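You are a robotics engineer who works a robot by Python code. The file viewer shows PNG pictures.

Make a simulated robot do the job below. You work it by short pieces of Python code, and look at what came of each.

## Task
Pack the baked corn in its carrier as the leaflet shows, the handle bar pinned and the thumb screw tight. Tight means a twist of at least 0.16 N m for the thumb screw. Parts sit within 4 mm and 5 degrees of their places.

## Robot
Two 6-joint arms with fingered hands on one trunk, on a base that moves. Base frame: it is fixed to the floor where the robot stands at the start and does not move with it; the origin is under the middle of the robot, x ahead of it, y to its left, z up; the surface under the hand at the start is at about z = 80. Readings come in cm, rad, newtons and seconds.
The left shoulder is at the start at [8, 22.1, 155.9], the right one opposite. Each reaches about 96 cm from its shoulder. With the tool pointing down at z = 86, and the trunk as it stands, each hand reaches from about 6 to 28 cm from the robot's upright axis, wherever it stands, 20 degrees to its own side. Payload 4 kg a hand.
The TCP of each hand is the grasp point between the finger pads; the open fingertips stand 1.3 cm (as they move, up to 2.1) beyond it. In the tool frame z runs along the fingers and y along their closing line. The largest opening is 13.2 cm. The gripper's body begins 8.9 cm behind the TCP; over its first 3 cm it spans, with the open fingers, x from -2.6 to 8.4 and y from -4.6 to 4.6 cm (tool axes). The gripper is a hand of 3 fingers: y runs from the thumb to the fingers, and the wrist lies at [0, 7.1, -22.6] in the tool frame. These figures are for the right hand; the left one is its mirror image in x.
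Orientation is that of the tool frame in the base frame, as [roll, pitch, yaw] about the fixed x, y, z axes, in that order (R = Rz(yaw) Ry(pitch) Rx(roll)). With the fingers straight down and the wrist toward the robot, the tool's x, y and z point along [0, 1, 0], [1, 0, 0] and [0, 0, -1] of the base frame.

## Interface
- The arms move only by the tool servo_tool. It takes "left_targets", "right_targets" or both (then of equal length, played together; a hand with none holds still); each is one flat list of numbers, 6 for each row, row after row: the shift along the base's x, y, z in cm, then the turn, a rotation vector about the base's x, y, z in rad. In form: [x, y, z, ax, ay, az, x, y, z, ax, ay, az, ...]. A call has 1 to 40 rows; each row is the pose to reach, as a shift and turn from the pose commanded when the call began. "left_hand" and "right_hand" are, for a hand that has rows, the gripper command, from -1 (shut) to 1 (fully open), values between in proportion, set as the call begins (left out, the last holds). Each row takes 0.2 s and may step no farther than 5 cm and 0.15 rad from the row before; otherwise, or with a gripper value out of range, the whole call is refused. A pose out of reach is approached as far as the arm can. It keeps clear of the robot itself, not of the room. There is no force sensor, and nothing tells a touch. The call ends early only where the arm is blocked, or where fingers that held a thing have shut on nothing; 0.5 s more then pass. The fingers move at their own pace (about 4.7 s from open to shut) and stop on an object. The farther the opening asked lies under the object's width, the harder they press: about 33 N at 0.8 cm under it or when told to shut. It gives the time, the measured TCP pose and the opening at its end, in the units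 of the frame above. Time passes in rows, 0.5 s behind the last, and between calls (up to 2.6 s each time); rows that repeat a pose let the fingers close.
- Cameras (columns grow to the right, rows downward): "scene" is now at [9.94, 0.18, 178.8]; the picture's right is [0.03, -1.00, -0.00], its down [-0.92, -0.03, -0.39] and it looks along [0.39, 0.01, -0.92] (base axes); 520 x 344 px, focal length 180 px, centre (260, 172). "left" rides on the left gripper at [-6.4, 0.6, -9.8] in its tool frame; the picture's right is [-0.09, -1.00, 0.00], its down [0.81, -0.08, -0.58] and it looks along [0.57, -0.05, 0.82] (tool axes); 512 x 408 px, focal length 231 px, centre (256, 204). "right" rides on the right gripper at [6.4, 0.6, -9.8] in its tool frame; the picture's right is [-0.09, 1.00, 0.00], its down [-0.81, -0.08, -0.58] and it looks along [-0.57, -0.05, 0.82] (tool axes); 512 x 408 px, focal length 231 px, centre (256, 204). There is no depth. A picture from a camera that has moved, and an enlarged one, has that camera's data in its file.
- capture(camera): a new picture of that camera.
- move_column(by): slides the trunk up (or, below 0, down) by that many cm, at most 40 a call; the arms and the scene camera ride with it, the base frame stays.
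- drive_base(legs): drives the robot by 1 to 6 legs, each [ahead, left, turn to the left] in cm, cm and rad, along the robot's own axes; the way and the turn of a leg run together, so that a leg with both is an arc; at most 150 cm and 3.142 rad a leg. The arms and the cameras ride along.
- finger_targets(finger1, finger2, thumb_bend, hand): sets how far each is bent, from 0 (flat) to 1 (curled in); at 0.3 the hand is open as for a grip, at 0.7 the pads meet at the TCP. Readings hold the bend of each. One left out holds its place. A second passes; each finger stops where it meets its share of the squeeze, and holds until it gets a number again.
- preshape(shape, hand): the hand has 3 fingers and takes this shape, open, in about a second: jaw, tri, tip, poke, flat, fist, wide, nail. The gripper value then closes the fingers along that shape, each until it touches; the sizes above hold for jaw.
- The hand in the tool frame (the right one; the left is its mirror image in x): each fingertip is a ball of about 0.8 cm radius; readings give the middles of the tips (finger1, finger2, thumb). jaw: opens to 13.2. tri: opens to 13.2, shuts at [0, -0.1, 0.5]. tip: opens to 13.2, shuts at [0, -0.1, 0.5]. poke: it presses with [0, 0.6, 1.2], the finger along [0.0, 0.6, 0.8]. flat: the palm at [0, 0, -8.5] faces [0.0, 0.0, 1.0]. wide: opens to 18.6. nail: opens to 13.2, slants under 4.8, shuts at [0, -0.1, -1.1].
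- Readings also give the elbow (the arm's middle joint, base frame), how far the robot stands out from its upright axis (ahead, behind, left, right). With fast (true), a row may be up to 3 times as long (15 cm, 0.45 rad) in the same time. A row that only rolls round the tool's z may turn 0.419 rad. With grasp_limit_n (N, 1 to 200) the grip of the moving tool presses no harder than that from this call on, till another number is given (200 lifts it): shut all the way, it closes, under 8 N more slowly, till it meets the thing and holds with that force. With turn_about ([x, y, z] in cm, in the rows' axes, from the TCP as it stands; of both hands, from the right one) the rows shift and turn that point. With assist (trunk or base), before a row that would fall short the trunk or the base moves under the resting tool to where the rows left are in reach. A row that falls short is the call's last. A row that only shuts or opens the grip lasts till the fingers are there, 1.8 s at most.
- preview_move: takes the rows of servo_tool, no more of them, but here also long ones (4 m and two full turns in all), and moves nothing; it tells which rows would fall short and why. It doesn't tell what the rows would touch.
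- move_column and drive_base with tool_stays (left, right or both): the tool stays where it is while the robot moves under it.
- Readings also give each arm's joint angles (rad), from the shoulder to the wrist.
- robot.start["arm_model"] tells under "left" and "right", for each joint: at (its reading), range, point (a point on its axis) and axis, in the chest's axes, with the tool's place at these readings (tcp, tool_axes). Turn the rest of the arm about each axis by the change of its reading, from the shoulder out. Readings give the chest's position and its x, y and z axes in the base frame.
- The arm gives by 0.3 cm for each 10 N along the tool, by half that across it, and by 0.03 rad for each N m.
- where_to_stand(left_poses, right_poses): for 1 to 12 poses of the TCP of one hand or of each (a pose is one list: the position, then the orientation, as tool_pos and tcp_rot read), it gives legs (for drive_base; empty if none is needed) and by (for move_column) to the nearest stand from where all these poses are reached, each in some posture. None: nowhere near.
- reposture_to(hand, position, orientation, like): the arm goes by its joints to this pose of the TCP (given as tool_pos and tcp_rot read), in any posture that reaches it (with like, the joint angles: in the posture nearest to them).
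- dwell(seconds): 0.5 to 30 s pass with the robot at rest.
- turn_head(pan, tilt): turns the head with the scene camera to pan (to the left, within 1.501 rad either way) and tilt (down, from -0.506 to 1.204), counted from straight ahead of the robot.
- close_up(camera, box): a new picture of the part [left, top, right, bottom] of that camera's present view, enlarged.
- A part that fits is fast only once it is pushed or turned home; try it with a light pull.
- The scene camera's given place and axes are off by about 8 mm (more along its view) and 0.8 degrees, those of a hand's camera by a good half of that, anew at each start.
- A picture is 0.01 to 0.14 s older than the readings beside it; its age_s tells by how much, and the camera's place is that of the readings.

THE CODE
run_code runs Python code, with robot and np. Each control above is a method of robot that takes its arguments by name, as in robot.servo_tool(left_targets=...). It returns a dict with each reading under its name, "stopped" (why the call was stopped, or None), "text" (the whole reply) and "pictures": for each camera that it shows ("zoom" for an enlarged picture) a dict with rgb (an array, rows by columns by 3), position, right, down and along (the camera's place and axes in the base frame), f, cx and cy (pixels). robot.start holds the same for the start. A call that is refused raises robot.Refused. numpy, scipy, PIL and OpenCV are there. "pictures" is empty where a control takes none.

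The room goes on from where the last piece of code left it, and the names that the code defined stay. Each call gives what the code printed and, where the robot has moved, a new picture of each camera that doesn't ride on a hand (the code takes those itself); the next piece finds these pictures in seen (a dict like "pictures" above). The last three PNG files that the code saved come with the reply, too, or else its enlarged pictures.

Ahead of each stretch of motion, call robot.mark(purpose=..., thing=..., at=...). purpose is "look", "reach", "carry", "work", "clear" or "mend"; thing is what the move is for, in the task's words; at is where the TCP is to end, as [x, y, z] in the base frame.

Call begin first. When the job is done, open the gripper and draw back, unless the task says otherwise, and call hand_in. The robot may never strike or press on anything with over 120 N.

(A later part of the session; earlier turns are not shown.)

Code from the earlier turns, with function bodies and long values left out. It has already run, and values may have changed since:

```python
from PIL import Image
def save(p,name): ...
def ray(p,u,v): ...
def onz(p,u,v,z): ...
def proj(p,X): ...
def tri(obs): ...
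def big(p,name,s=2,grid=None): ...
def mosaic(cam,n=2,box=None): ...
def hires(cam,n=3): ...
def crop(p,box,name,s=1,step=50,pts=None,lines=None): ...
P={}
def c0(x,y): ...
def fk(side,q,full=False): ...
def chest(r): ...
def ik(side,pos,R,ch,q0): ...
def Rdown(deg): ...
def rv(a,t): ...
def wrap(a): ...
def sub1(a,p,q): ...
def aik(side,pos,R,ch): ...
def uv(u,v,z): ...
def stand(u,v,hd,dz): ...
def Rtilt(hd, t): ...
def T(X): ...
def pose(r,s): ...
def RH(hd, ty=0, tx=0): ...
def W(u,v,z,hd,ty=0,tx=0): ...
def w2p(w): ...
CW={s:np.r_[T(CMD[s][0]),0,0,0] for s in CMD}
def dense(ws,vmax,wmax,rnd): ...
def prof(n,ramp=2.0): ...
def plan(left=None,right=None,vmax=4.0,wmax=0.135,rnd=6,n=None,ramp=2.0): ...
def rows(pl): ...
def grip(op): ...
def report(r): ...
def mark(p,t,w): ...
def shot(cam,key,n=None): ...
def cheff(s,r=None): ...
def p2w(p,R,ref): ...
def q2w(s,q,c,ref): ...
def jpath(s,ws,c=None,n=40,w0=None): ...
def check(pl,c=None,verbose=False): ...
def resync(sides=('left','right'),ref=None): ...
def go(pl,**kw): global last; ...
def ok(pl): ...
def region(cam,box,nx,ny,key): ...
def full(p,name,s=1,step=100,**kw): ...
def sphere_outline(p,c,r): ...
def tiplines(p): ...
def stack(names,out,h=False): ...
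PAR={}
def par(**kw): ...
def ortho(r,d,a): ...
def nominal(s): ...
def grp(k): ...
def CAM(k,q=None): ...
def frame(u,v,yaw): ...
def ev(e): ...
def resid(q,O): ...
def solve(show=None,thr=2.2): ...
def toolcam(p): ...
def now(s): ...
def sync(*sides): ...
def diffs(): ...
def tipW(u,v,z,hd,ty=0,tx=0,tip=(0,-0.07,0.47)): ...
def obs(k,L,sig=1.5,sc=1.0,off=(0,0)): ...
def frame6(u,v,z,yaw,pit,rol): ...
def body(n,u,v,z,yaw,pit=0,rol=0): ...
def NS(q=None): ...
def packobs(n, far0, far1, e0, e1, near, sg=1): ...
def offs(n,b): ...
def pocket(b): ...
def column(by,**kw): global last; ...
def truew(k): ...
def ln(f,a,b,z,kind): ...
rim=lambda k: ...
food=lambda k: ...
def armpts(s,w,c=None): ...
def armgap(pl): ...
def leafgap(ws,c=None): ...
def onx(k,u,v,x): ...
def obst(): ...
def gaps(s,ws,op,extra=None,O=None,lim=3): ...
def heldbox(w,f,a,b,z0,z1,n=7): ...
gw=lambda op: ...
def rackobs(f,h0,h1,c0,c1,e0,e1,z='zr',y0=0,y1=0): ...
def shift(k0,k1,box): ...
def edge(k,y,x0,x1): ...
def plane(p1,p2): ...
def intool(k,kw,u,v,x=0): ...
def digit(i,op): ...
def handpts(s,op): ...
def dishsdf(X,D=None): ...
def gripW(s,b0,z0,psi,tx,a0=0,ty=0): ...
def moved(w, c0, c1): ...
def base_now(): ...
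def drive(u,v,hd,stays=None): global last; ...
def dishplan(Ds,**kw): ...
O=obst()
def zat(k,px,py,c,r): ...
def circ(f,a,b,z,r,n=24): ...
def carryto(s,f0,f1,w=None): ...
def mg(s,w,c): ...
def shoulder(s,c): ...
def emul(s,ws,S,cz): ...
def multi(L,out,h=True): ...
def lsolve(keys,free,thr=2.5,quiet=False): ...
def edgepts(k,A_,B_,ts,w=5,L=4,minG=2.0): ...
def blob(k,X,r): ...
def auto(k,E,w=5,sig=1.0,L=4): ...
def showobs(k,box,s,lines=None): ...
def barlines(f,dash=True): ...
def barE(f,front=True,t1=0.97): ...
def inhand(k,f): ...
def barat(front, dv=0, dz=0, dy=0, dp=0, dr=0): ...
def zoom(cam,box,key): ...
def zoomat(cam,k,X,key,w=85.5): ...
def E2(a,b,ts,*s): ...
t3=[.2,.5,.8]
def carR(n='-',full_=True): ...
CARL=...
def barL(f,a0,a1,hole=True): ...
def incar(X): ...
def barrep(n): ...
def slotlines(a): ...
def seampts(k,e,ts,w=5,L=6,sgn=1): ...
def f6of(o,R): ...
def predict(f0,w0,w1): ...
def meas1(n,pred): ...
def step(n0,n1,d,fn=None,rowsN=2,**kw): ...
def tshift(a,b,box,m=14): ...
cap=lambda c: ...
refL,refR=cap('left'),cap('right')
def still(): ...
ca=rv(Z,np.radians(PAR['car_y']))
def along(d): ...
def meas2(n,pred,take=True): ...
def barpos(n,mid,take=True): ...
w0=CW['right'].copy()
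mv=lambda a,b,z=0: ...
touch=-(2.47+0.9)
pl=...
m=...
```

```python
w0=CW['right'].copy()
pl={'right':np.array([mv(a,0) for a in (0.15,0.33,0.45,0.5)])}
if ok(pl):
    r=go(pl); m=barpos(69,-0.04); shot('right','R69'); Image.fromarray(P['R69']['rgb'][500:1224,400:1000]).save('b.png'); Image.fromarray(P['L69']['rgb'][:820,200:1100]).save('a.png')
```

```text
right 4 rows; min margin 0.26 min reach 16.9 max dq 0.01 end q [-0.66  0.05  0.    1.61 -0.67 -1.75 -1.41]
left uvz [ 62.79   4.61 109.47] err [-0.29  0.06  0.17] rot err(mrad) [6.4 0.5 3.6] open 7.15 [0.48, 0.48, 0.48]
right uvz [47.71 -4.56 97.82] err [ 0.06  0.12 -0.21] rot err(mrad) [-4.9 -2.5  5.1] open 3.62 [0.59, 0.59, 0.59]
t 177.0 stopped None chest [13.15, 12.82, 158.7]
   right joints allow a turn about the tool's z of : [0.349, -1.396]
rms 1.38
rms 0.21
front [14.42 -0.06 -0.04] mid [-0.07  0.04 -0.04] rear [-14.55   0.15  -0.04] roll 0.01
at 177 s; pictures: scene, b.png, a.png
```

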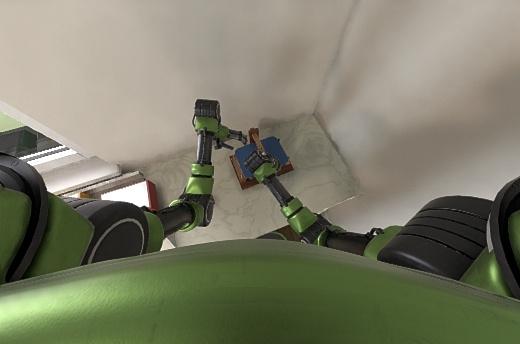

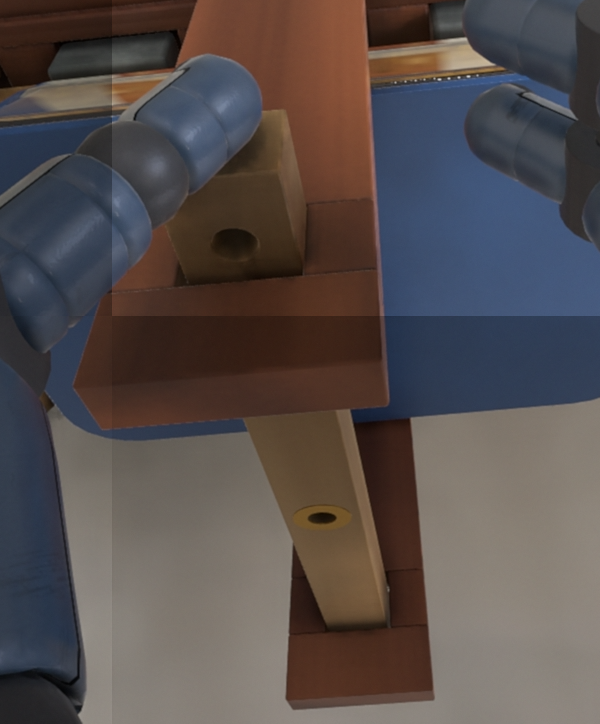

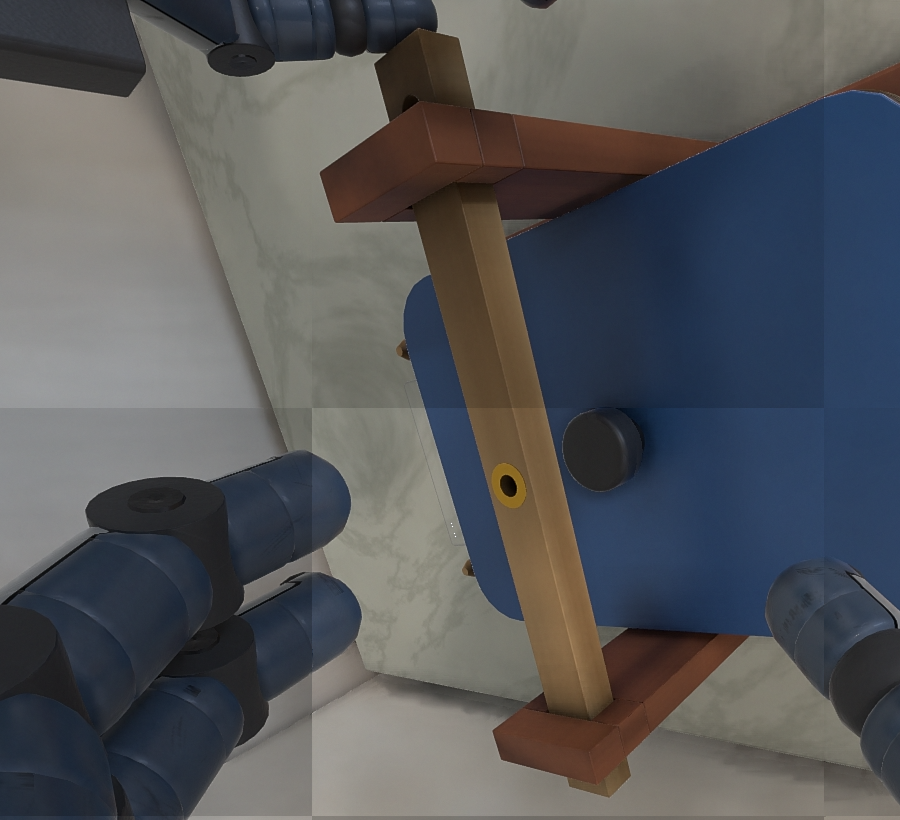

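```python
O['bar']=((63.05,-7.32,0.43),[-14.5,14.5],[-1.25,1.25],[96.5,98.35])
cL=cheff('left')
for nm,X in (('near',(50.4,-7.3)),('far',(75.7,-7.3)),('mid',(63.05,-7.3))):
    for z in (101.8,106,109):
        print(nm,z,[(y,round(float(r[1]),2),round(float(r[2]),1)) for y in (160,170,180,195,210,225,240) for r in [aik('left',*w2p(np.array([*X,z,y-15-360,0,0.])),cL)[0]]])
w0=CW['right'].copy(); p1=T(ev('blk(0,-pb,zpin)')); print(p1)
pl=plan(left=[np.array([58,17,103,-140,0,19.]),np.array([p1[0],p1[1],93.2,-150,0,0])],right=[w0+[-2.2,0,0.3,0,0,0],np.array([44,-9,102.5,78,2,8]),np.array([48,-19,106,88,0,24.]),np.array([56,-26,107,99,0,38.])],vmax=3.2,wmax=0.12,rnd=3)
gaps('left',pl['left'],5,O=O); gaps('right',pl['right'],3.6,O=O); print(armgap(pl)); print(ok(pl)); print(np.round(pl['right'],1))
```

```text
near 101.8 [(160, 0.66, 18.3), (170, 0.66, 17.6), (180, 0.56, 16.7), (195, 0.4, 15.3), (210, 0.25, 13.8), (225, 0.1, 12.4), (240, -0.03, 11.0)]
near 106 [(160, 0.6, 20.9), (170, 0.56, 20.1), (180, 0.46, 19.2), (195, 0.31, 17.7), (210, 0.16, 16.2), (225, 0.01, 14.7), (240, -0.12, 13.3)]
near 109 [(160, 0.56, 22.5), (170, 0.49, 21.8), (180, 0.39, 20.8), (195, 0.25, 19.3), (210, 0.1, 17.7), (225, -0.05, 16.2), (240, -0.19, 14.7)]
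far 101.8 [(160, 0.33, 5.4), (170, 0.56, 4.9), (180, 0.77, 4.3), (195, 0.76, 3.0), (210, 0.59, 1.5), (225, 0.18, -0.1), (240, 0.18, -1.7)]
far 106 [(160, 0.28, 7.4), (170, 0.5, 6.9), (180, 0.7, 6.3), (195, 0.74, 5.0), (210, 0.62, 3.5), (225, 0.51, 1.8), (240, 0.31, 0.2)]
far 109 [(160, 0.26, 8.8), (170, 0.46, 8.3), (180, 0.65, 7.6), (195, 0.67, 6.3), (210, 0.55, 4.7), (225, 0.43, 3.1), (240, 0.33, 1.4)]
mid 101.8 [(160, 0.46, 12.8), (170, 0.66, 12.2), (180, 0.74, 11.5), (195, 0.6, 10.1), (210, 0.46, 8.6), (225, 0.32, 7.1), (240, 0.19, 5.6)]
mid 106 [(160, 0.41, 15.1), (170, 0.6, 14.5), (180, 0.64, 13.7), (195, 0.51, 12.4), (210, 0.36, 10.8), (225, 0.22, 9.2), (240, 0.09, 7.6)]
mid 109 [(160, 0.38, 16.7), (170, 0.56, 16.0), (180, 0.57, 15.2), (195, 0.44, 13.8), (210, 0.3, 12.2), (225, 0.16, 10.6), (240, 0.02, 9.0)]
[52.25 29.43 89.93]
left gaps {'pinR': (2.71, 12, [0.0, -3.4, 0.4])}
right gaps {'up_near': (2.89, 1, [-1.2, 2.6, 0.5]), 'bar': (0.25, 1, [0.0, -2.7, 0.4])}
[ 7.9  9.5 12.7 16.5 20.4 24.4 28.3 29.2 30.  30.  30.1 30.1]
left 12 rows; min margin 0.08 min reach 19.3 max dq 0.11 end q [ 0.07 -0.39  0.    1.88 -0.67 -1.23 -1.85]
right 12 rows; min margin 0.24 min reach 7.0 max dq 0.18 end q [ 0.04  0.58  0.    1.1  -0.02 -1.65 -2.46]
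True
[[ 46.9  -4.7  98.1  74.7   3.2   1.6]
 [ 45.3  -5.5  99.1  75.3   3.    2.8]
 [ 44.5  -7.6 101.1  76.9   2.4   5.9]
 [ 44.6 -10.  102.7  79.1   1.8   9.7]
 [ 45.5 -12.6 103.8  81.6   1.3  13.8]
 [ 46.5 -15.2 104.7  84.2   0.8  18. ]
 [ 47.7 -17.8 105.6  86.9   0.3  22.2]
 [ 49.4 -20.1 106.1  89.9   0.   26.3]
 [ 51.6 -22.1 106.4  92.9   0.   30.2]
 [ 53.8 -24.1 106.7  96.    0.   34.1]
 [ 55.4 -25.5 106.9  98.2   0.   37. ]
 [ 56.  -26.  107.   99.    0.   38. ]]
at 177 s; pictures: scene
```

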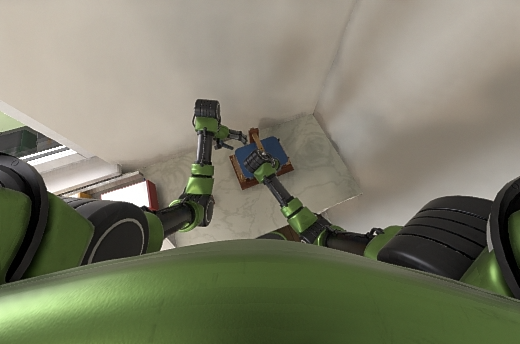

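```python
mark('reach','pin',[p1[0],p1[1],89.8])
r=go(pl,left_hand=grip(3.6),right_hand=grip(9))
shot('left','L70'); shot('right','R70'); Image.fromarray(P['L70']['rgb']).save('a.png'); Image.fromarray(P['R70']['rgb']).save('b.png')
region('scene',[226,122,34],3,4,'S70car'); Image.fromarray(P['S70car']['rgb'][:1100,:1200]).save('c.png')
```

```text
left uvz [52.   29.47 93.43] err [-0.25  0.05  0.23] rot err(mrad) [ 6.1 -1.8  2.2] open 3.69 [0.6, 0.59, 0.59]
right uvz [ 56.2  -26.08 106.88] err [ 0.2  -0.08 -0.12] rot err(mrad) [-0.9 -7.   2.5] open 8.98 [0.43, 0.43, 0.43]
t 180.6 stopped None chest [13.13, 12.81, 158.59]
   left joints allow a turn about the tool's z of : [0.698, -1.222]
   right joints allow a turn about the tool's z of : [1.047, -0.524]
at 181 s; pictures: scene, a.png, b.png, c.png
```

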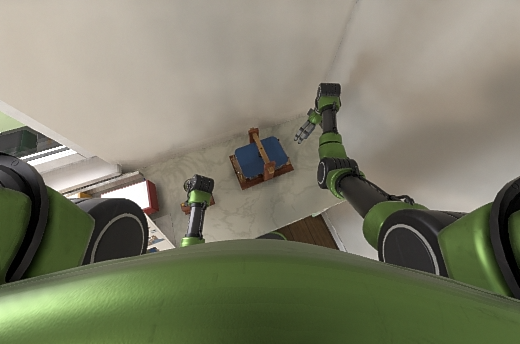

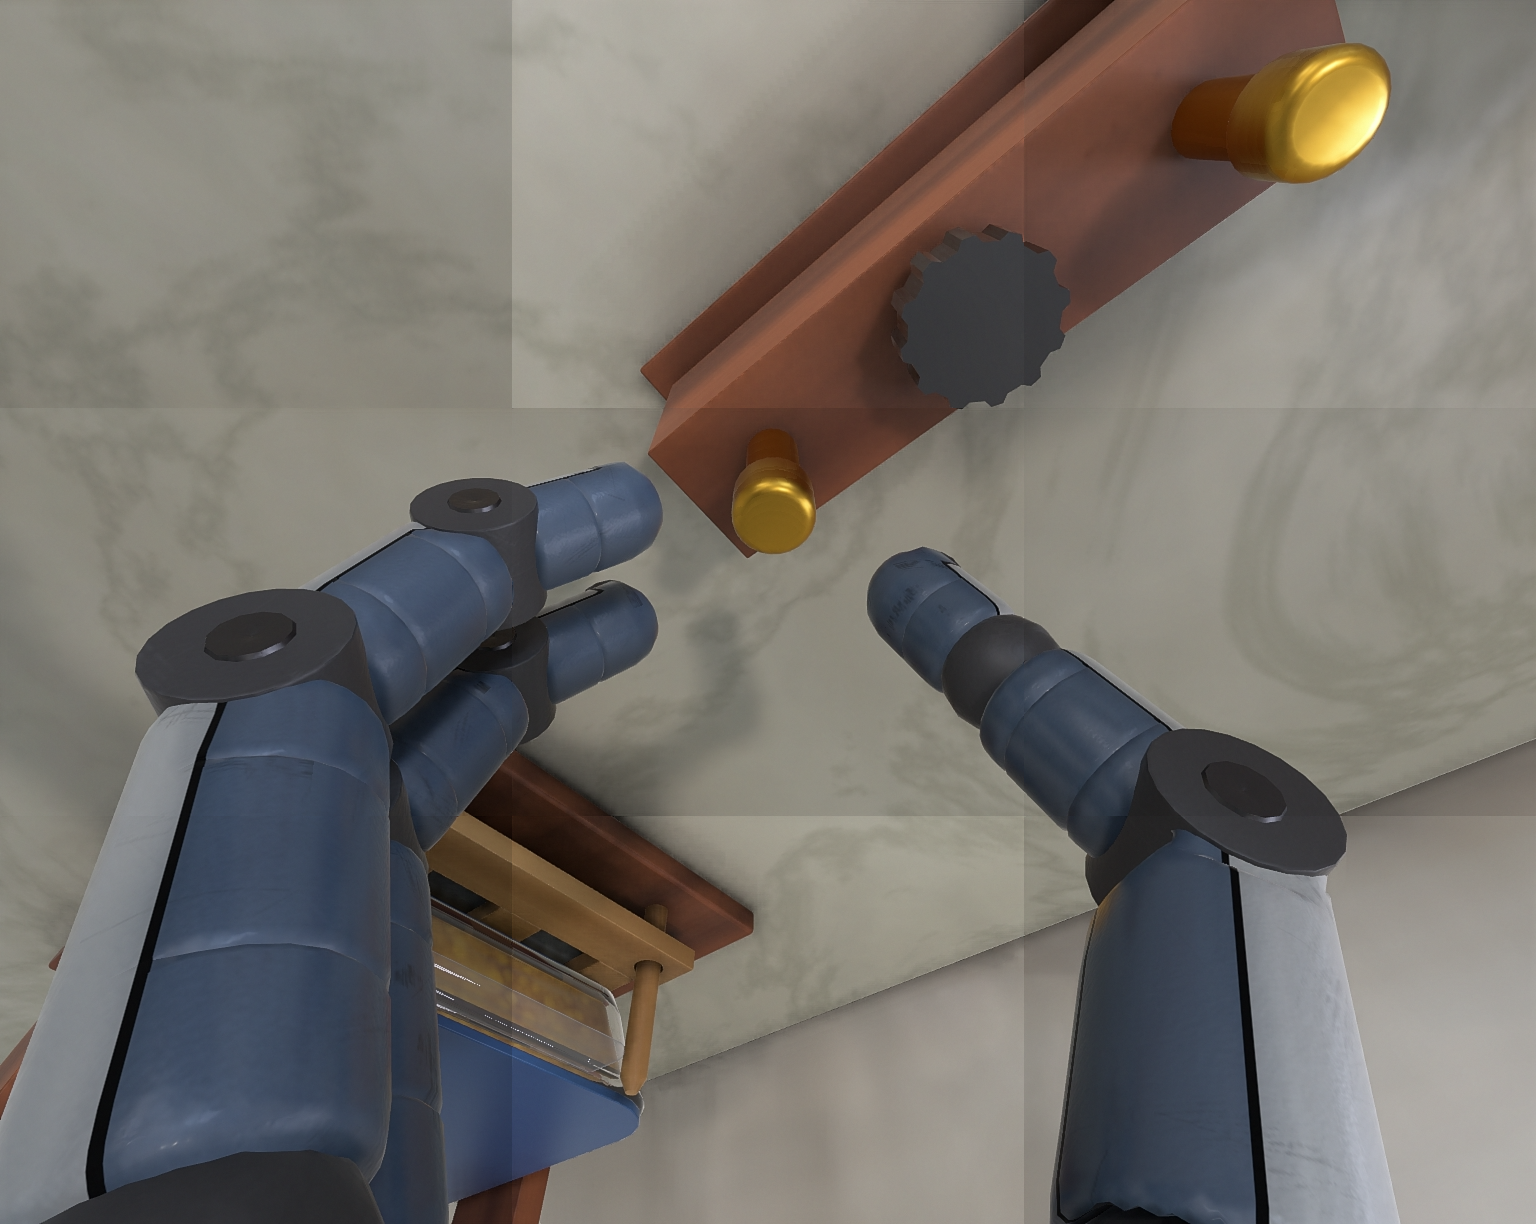

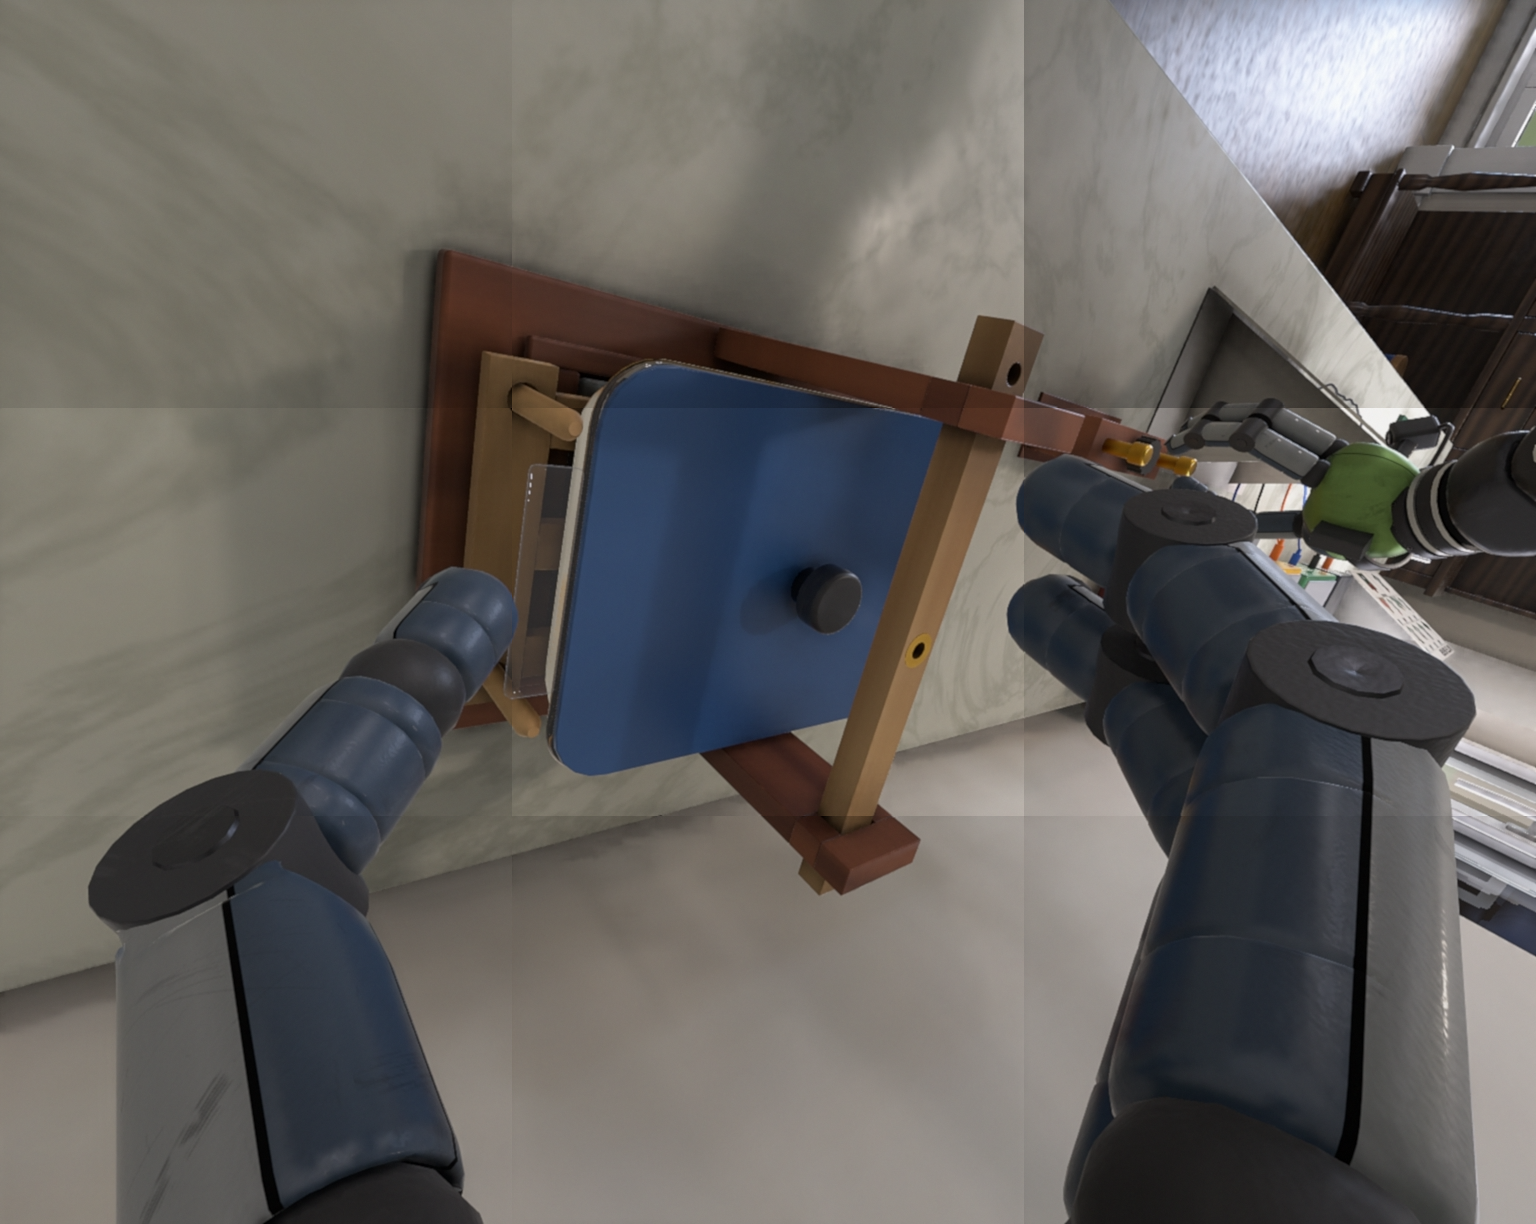

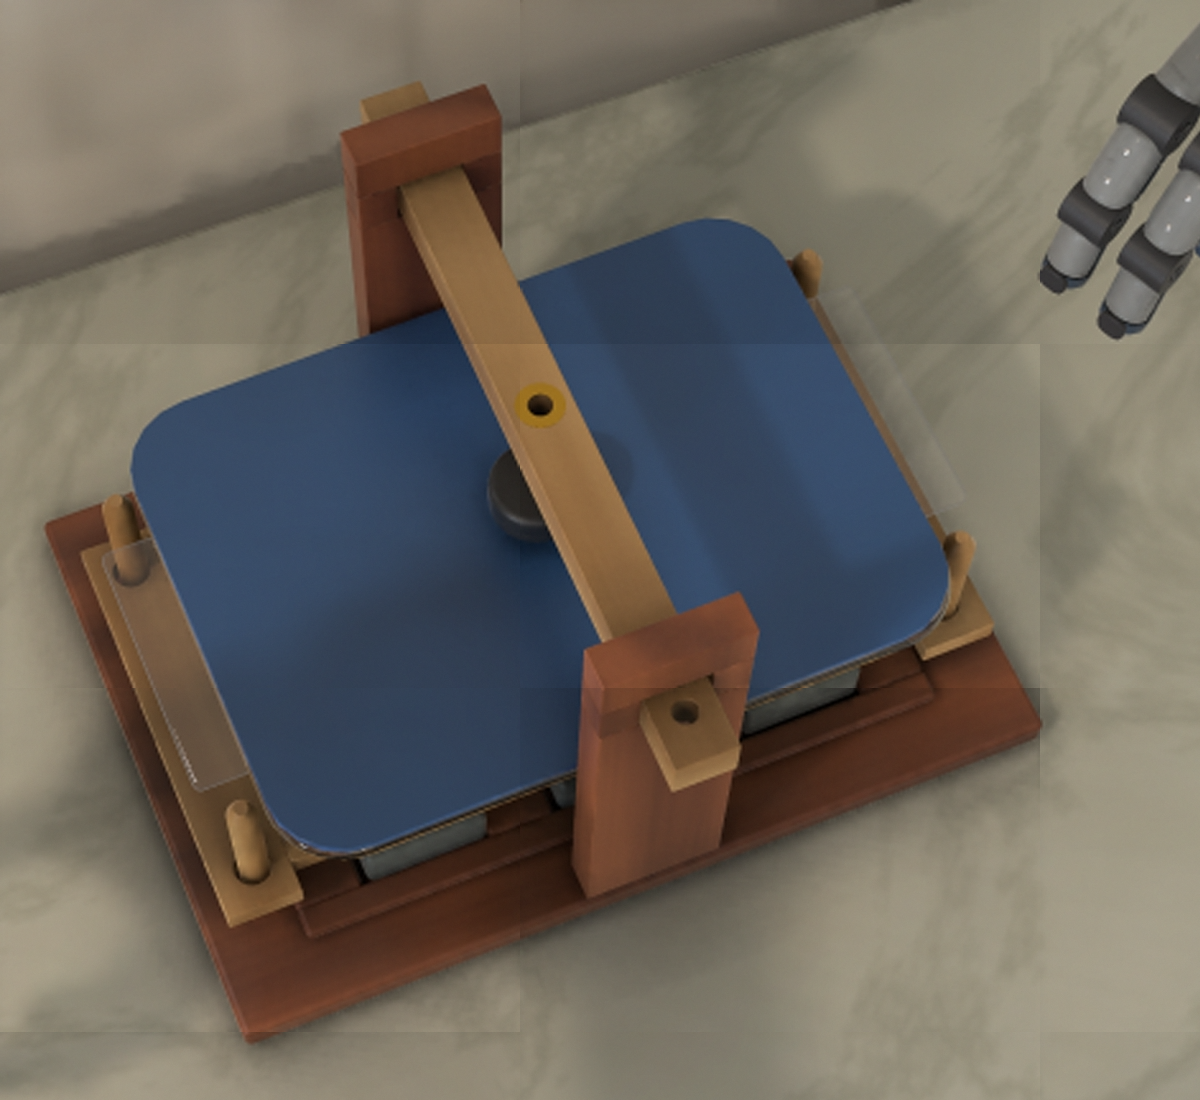

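```python
def sil(f,r,z0,z1,sd,C):
    ax=f.R[:,2]; d=np.array(C)-f.o; d=d-ax*(d@ax); D=np.linalg.norm(d); d=d/D; s=r/D; n=r*(s*d+sd*np.sqrt(1-s*s)*np.cross(ax,d))
    return (f(0,0,z0)+n,f(0,0,z1)+n)
def rimt(f,r,z,sd,C):
    ax=f.R[:,2]; d=np.array(C)-f.o; d=d-ax*(d@ax); d/=np.linalg.norm(d); t=np.cross(ax,d); X=f(0,0,z)+sd*r*d; return (X-0.08*t,X+0.08*t)
if 'NS0' not in globals(): NS0=NS
def NS(q=None):
    ns=NS0(q); ns['sil']=sil; ns['rimt']=rimt; return ns
def cylE(k,f,r,z0,z1,ts=t3,sides=(1,-1)):
    C=tuple(round(float(x),2) for x in CAM(k)['position']); return [('sil(%s,%s,%s,%s,%d,%s)'%(f,r,z0,z1,sd,C),ts) for sd in sides]
def rimE(k,f,r,z,sd):
    C=tuple(round(float(x),2) for x in CAM(k)['position']); return [('rimt(%s,%s,%s,%d,%s)'%(f,r,z,sd,C),[.4,.6])]
obs('L70',[('blk(-ka,-kb,zk)',648,453),('blk(ka,-kb,zk)',748,559),('blk(-kpa,-kpb,zt+.3)',639,371),('car(A,B,zb)',754,931),('car(da,db,zd)',632,1092),('blk(0,-pb,zpin)',774,517,3),('blk(0,pb,zpin)',1335,112,4),('blk(0,0,zs)',983,321),(ln('blk','ka','kb','zk','F'),1272,185),(ln('blk','ka','kb','zk','L'),1336,0)],1.5)
obs('R70',[('car(-A,-B,zb)',443,250),('car(-da,-db,zd)',572,430),('car(da,-db,zd)',531,731),('car(Ai,wb,zu)',921,839),('car(A,-wb,zu)',841,896),('car(A,wb,zu)',913,866),('car(-A,wb,zu)',1084,419),('k28(-ra,-rb,0)',484,351),('b69(0,0,bt/2)',918,651),('b69(-bh,0,bt/2)',1014.5,374),('blk(0,-pb,zpin)',1148,454),('blk(0,pb,zpin)',1193,466)],1.5)
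lsolve(['L70','R70','R44','R52','S13parts','L30'],'^(blk|pb|zpin|zs$|zk$|ka|kb)'); print(truew('L70'),CW['left'])
# pin: frame at the top of its head
par(hr=(0.78,0.1),hh=(1.4,0.2),nr=(0.55,0.1),pl_=(3.8,0.2))
def pinlines(f): q=PAR; return [circ(f,0,0,z,r) for z,r in ((0,q['hr']-.25),(-.25,q['hr']),(-q['hh'],q['hr']),(-q['pl_'],q['nr']))]
fp=[frame6(*T(ev('blk(0,%spb,zpin)'%m)),0,0,0) for m in ('-','')]; fs=frame6(*T(ev('blk(0,0,zs)')),0,0,0)
Ls=pinlines(fp[0])+pinlines(fp[1])+[circ(fs,0,0,z,1.6) for z in (0,-1.2)]
zoomat('right','R70',fs.o,'R70z')
multi([(CAM('L70'),[640,200,1100,580],2,{'lines':Ls}),(CAM('R70z'),[130,120,400,300],3.5,{'lines':Ls})],'a.png')
```

```text
rms 0.71
  big R70 car(-A,wb,zu) [ 0.74 -3.93]
blk_u=52.27(0.03); blk_v=34.91(0.03); blk_y=-0.36(0.14); ka=1.99(0.02); kb=7.96(0.03); zk=86.19(0.05); zs=87.97(0.10); zpin=89.92(0.06); pb=5.49(0.03)
[  51.92   29.37   93.31 -149.96    0.19   -0.48] [  52.25   29.43   93.2  -150.      0.      0.  ]
at 181 s; pictures: a.png
```

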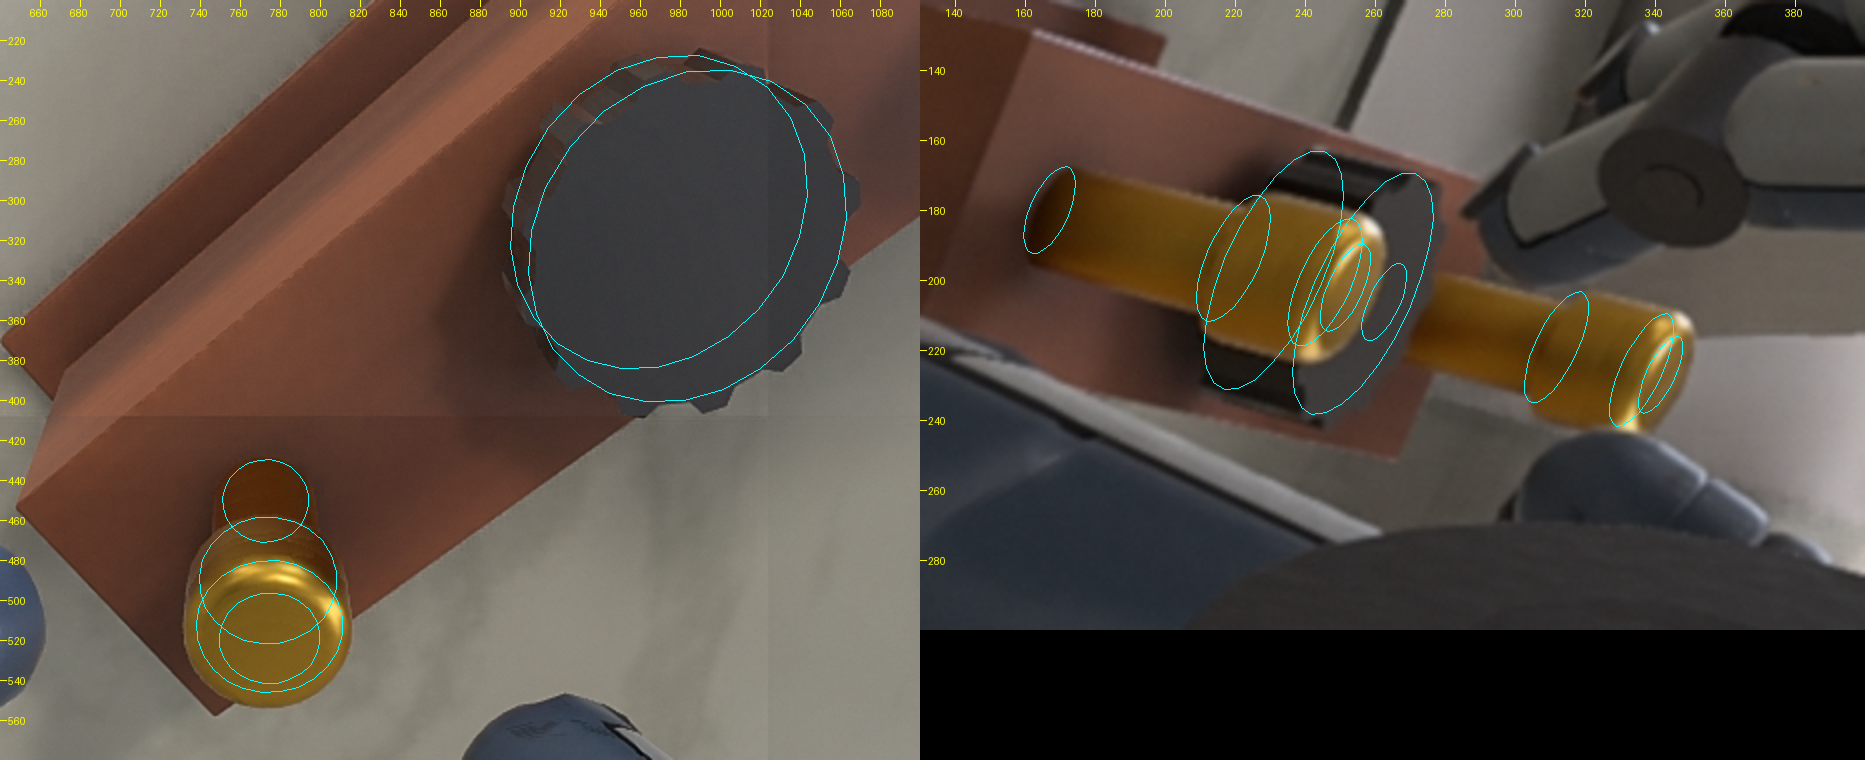

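```python
par(hr=(0.9,0.03),hh=(1.5,0.1),nr=(0.6,0.03),pl_=(3.85,0.1))
wg=np.array([52.74,29.66,89.78,-150,0,3.0])
pl=plan(left=[wg],vmax=1.5,wmax=0.03)
if ok(pl):
    r=go(pl,left_hand=grip(2.5)); shot('left','L71'); shot('right','R71'); obs('R71',[])
    zoomat('right','R71',fs.o,'R71z')
    obs('L71',[]); c=CAM('L71'); p,R=w2p(truew('L71'))
    ft=lambda a,b,z:p+R@np.array([0,0.23,0.44])+[a,b,z+0.6]
    multi([(c,[560,300,1100,760],1.7,{'lines':pinlines(ft)}),(P['R71z'],[130,100,400,300],3.5)],'a.png'); print(r['left_fingertips'])
```

```text
left 5 rows; min margin 0.70 min reach 20.2 max dq 0.04 end q [ 0.12 -0.34  0.    1.75 -0.62 -1.15 -1.86]
left uvz [52.55 29.79 89.77] err [-0.19  0.13 -0.01] rot err(mrad) [ 5.5 -4.1  2.2] open 2.42 [0.62, 0.62, 0.62]
right uvz [ 56.2  -26.08 106.88] err [ 0.2  -0.08 -0.12] rot err(mrad) [-0.9 -7.   2.5] open 8.98 [0.43, 0.43, 0.43]
t 182.0 stopped None chest [13.14, 12.81, 158.59]
   left joints allow a turn about the tool's z of : [0.698, -1.396]
[[-1.21, 2.11, 0.52], [1.19, 2.05, 0.5], [0.01, -2.11, 0.41]]
at 182 s; pictures: scene, a.png
```

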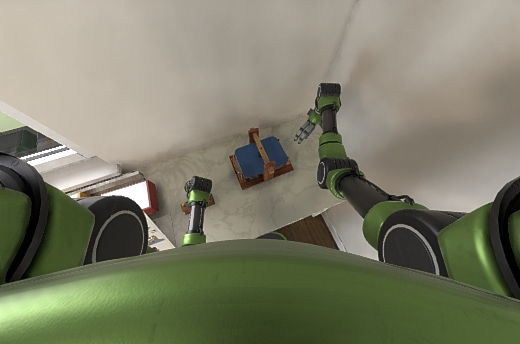

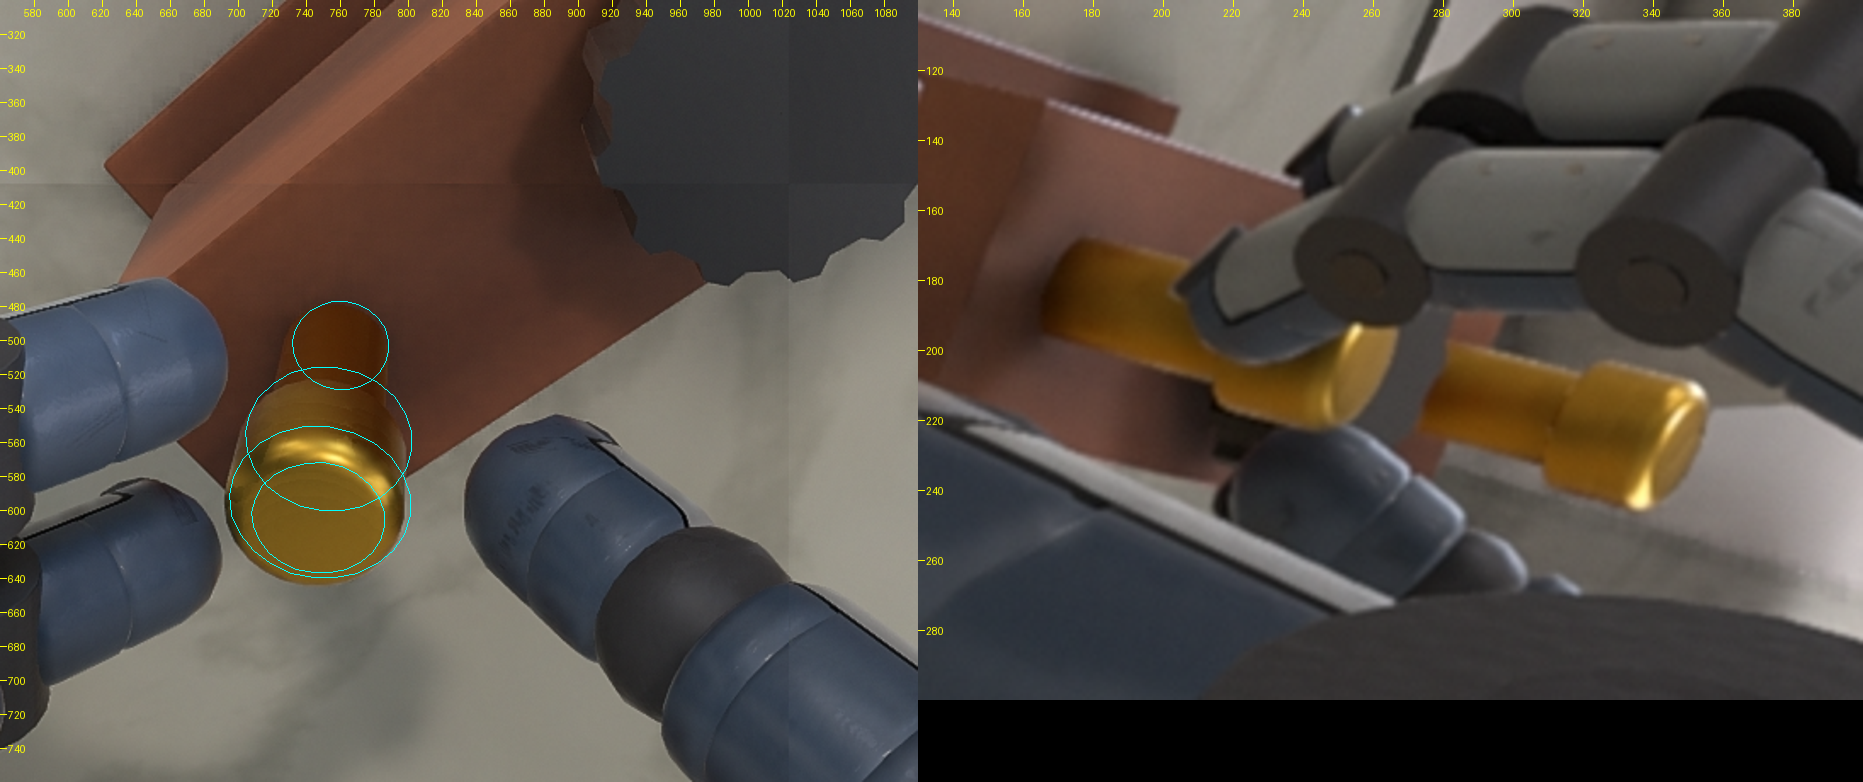

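```python
w=CW['left']+[-0.03,-0.03,0.08,0,0,0]
r=go({'left':[w,w,w,w]},left_hand=-1,grasp_limit_n=14); print(r['left_fingertips']); shot('left','L72')
refR=cap('right')
if 0.9<r['left_opening']<1.6:
    mark('carry','pin',[50.4,-7.3,102])
    pl=plan(left=[w+[0,0,2.0,0,0,0]],vmax=0.8); r=go(pl); print(r['left_fingertips'])
    shot('left','L73'); zoomat('right','R71',fs.o,'R73z')
    multi([(P['L72'],[560,300,1000,760],1.3),(P['L73'],[560,300,1000,760],1.3),(P['R73z'],[60,60,460,340],2)],'a.png')
```

```text
left uvz [52.43 29.76 89.9 ] err [-0.28  0.13  0.04] rot err(mrad) [ 5.5 -4.1  2.2] open 0.89 [0.68, 0.68, 0.67]
right uvz [ 56.2  -26.08 106.88] err [ 0.2  -0.08 -0.12] rot err(mrad) [-0.9 -7.   2.5] open 8.98 [0.43, 0.43, 0.43]
t 183.7 stopped None chest [13.14, 12.81, 158.59]
   left joints allow a turn about the tool's z of : [0.698, -1.396]
[[-1.14, 1.09, 0.51], [1.17, 1.17, 0.44], [0.02, -1.17, 0.29]]
at 184 s; pictures: scene, 1733_zoom.png, 1734_zoom.png, 1735_zoom.png
```

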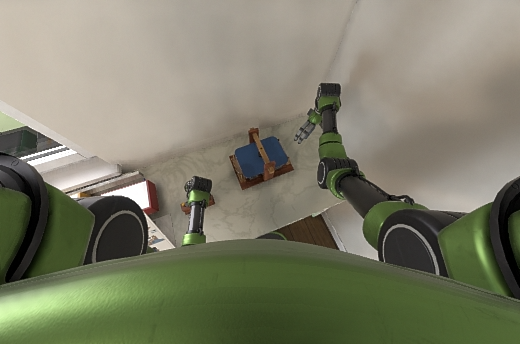

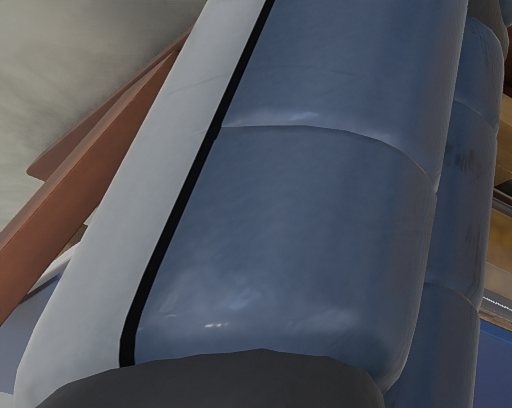

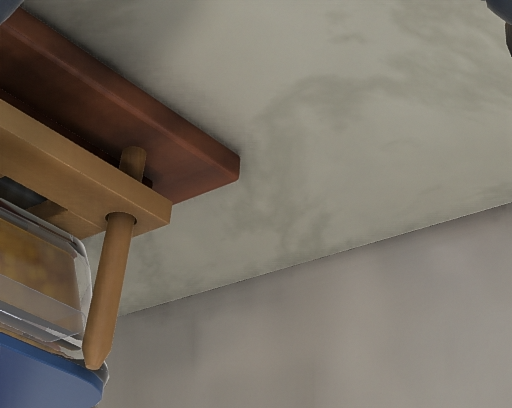

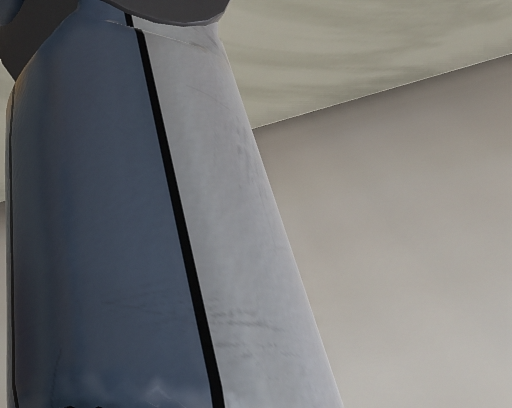

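```python
zoomat('right','R71',fs.o,'R72z')
multi([(P['L71'],[560,300,1000,760],1.3),(P['L72'],[560,300,1000,760],1.3),(P['R72z'],[110,90,400,300],2.5)],'a.png')
```

```text
at 184 s; pictures: a.png
```

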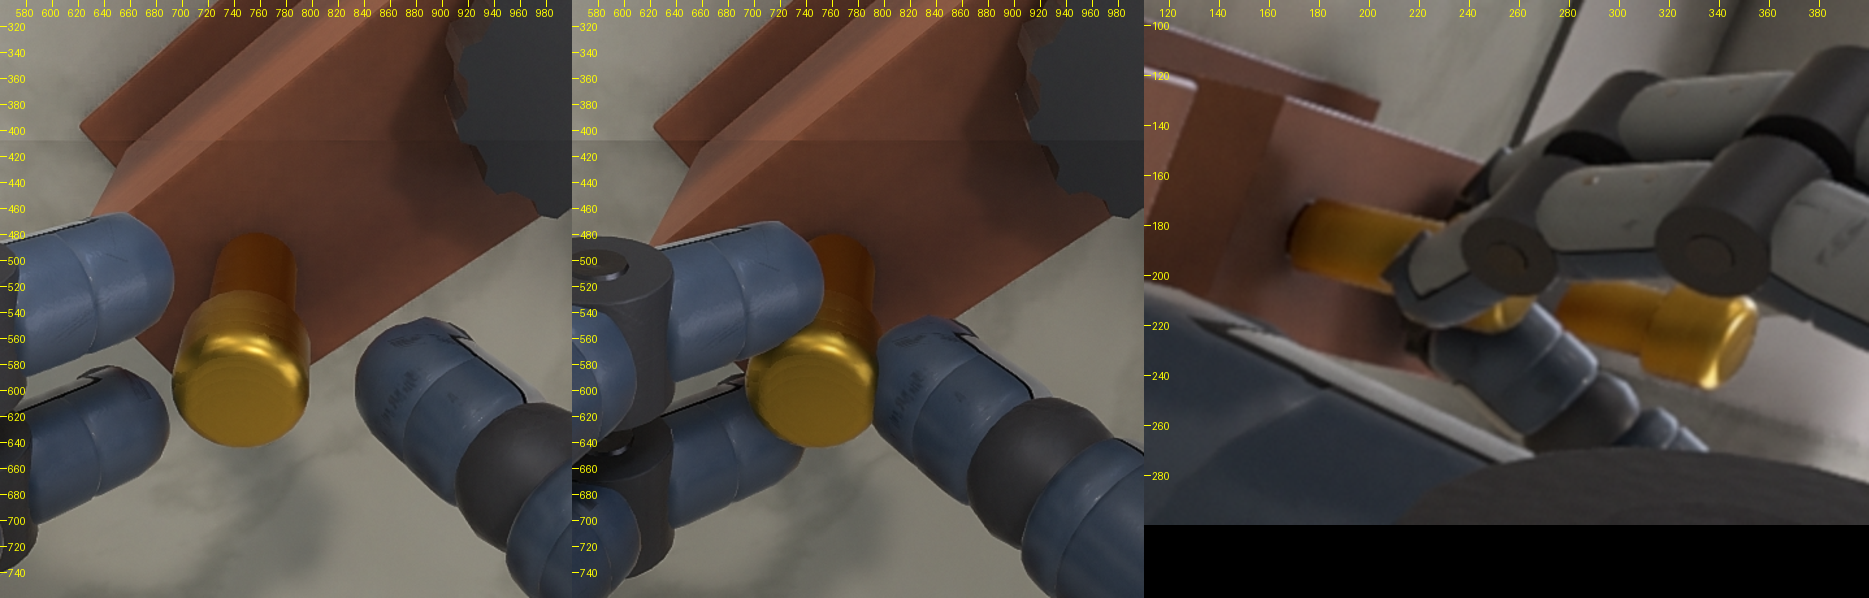

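```python
mark('carry','pin',[50.4,-7.3,102]); w=CW['left'].copy()
pl=plan(left=[w+[0,0,3.0,0,0,0]],vmax=0.8)
if ok(pl):
    r=go(pl); print(r['left_fingertips'])
    shot('left','L73'); zoomat('right','R71',fs.o,'R73z')
    multi([(P['L73'],[560,300,1000,760],1.5),(P['R73z'],[60,60,460,340],2.5)],'a.png')
```

```text
left 6 rows; min margin 0.71 min reach 20.5 max dq 0.03 end q [ 0.12 -0.36  0.    1.86 -0.6  -1.22 -1.92]
left uvz [52.4  29.7  92.94] err [-0.31  0.07  0.08] rot err(mrad) [ 5.5 -4.1  2.2] open 0.89 [0.68, 0.68, 0.67]
right uvz [ 56.21 -26.08 106.87] err [ 0.21 -0.08 -0.13] rot err(mrad) [-0.9 -7.   2.5] open 8.98 [0.43, 0.43, 0.43]
t 185.3 stopped None chest [13.15, 12.81, 158.59]
   left joints allow a turn about the tool's z of : [0.698, -1.222]
[[-1.14, 1.09, 0.51], [1.17, 1.17, 0.44], [0.02, -1.17, 0.29]]
at 185 s; pictures: scene, a.png
```

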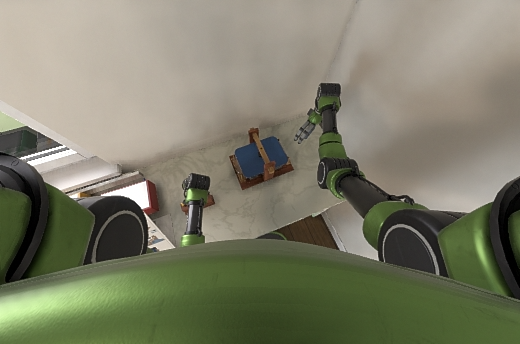

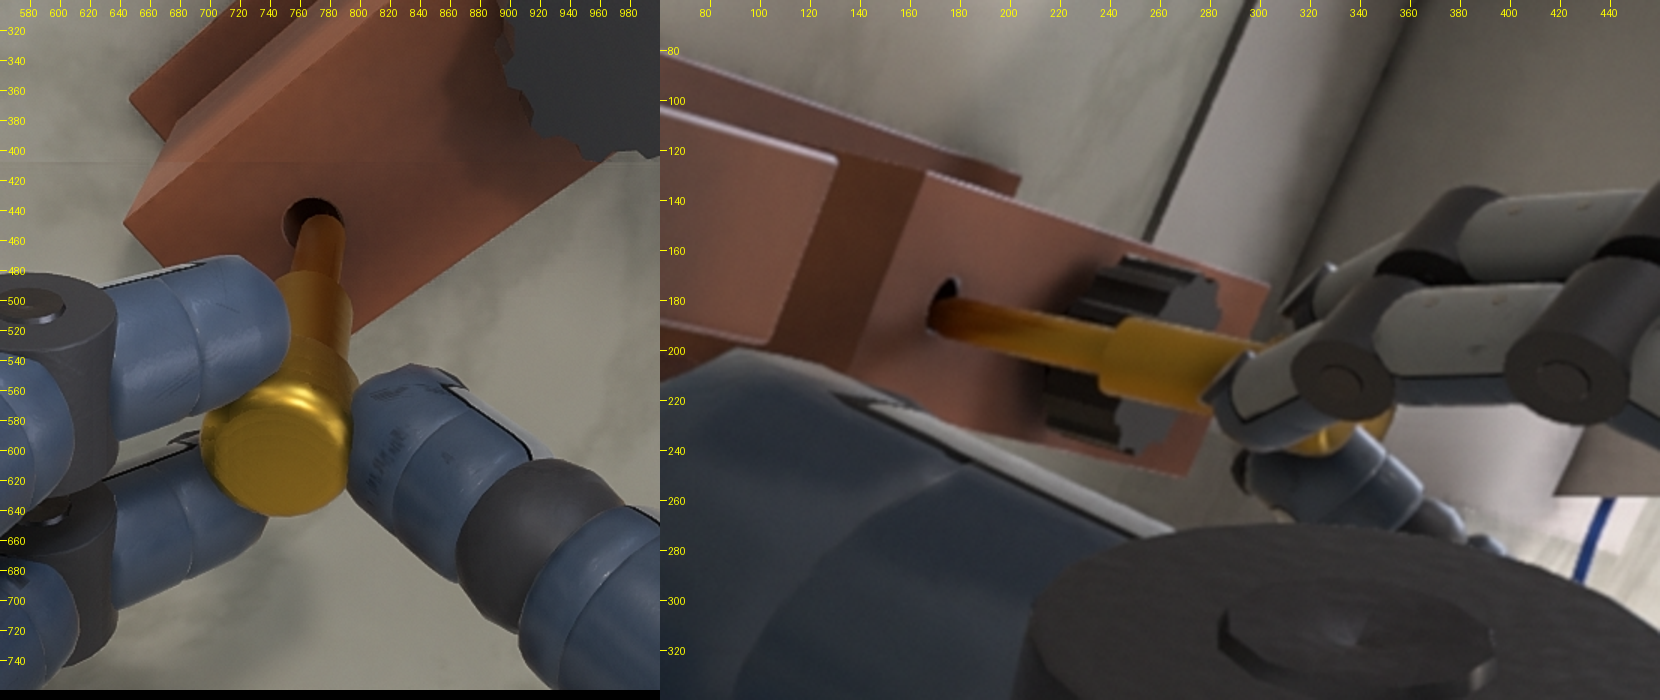

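```python
hn=T(ev('b69(-bh,0,bt/2)')); print(hn)
w=CW['left'].copy(); wh=np.array([hn[0]+0.22+0.3-0.4,hn[1]+0.08,107.0,-175,0,3.0])
HP=np.array([[0,0.0,z,0.45] for z in np.arange(1,7.4,0.5)])
for k in ('pinR',): O.pop(k,0)
pl=plan(left=[w+[0,0,3,0,0,0],np.array([51,22,102.5,-157,0,3]),np.array([49.7,5,107.6,-168,0,3]),wh],vmax=3.2,wmax=0.1,rnd=3)
gaps('left',pl['left'][1:],1,extra=HP,O=O); print(armgap(dict(pl,right=[CW['right']]*len(pl['left'])))); print(np.round(pl['left'][:4]-w,2))
if ok(pl):
    r=go(pl); print(r['left_fingertips'])
    shot('left','L74'); shot('right','R74'); obs('L74',[]); obs('R74',[])
    Image.fromarray(P['L74']['rgb']).save('a.png'); Image.fromarray(P['R74']['rgb'][:950,700:]).save('b.png')
    region('scene',[250,145,34],2,2,'S74car'); Image.fromarray(P['S74car']['rgb']).save('c.png')
```

```text
[50.39 -7.29 98.33]
left gaps {'blk': (0.11, 1, [0.0, 0.0, 7.0]), 'up_near': (0.65, 15, [0.0, 0.0, 6.5]), 'bar': (1.21, 15, [0.0, 0.0, 7.0])}
[30.2 30.2 30.2 30.2 28.3 25.7 23.  20.4 17.8 15.3 12.7 10.3  7.8  5.4  3.6  3. ]
[[ 0.    0.    0.77  0.    0.    0.  ]
 [-0.11 -0.47  2.97 -0.43  0.    0.  ]
 [-0.56 -2.51  5.19 -2.31  0.    0.  ]
 [-1.07 -4.79  7.17 -4.4   0.    0.  ]]
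left 16 rows; min margin 0.18 min reach 17.8 max dq 0.09 end q [-0.71  0.24  0.    1.65 -0.66 -1.77 -1.83]
left uvz [ 50.21  -7.42 106.89] err [-0.3  -0.2  -0.11] rot err(mrad) [ 1.4 -6.7  4.5] open 0.81 [0.69, 0.68, 0.67]
right uvz [ 56.24 -26.16 106.91] err [ 0.24 -0.16 -0.09] rot err(mrad) [ 1.  -6.1  2.5] open 8.98 [0.43, 0.43, 0.43]
t 189.7 stopped None chest [13.0, 12.52, 158.68]
   left joints allow a turn about the tool's z of : [1.222, -0.349]
[[-1.14, 1.09, 0.51], [1.17, 1.17, 0.44], [0.02, -1.17, 0.29]]
at 190 s; pictures: scene, a.png, b.png, c.png
```

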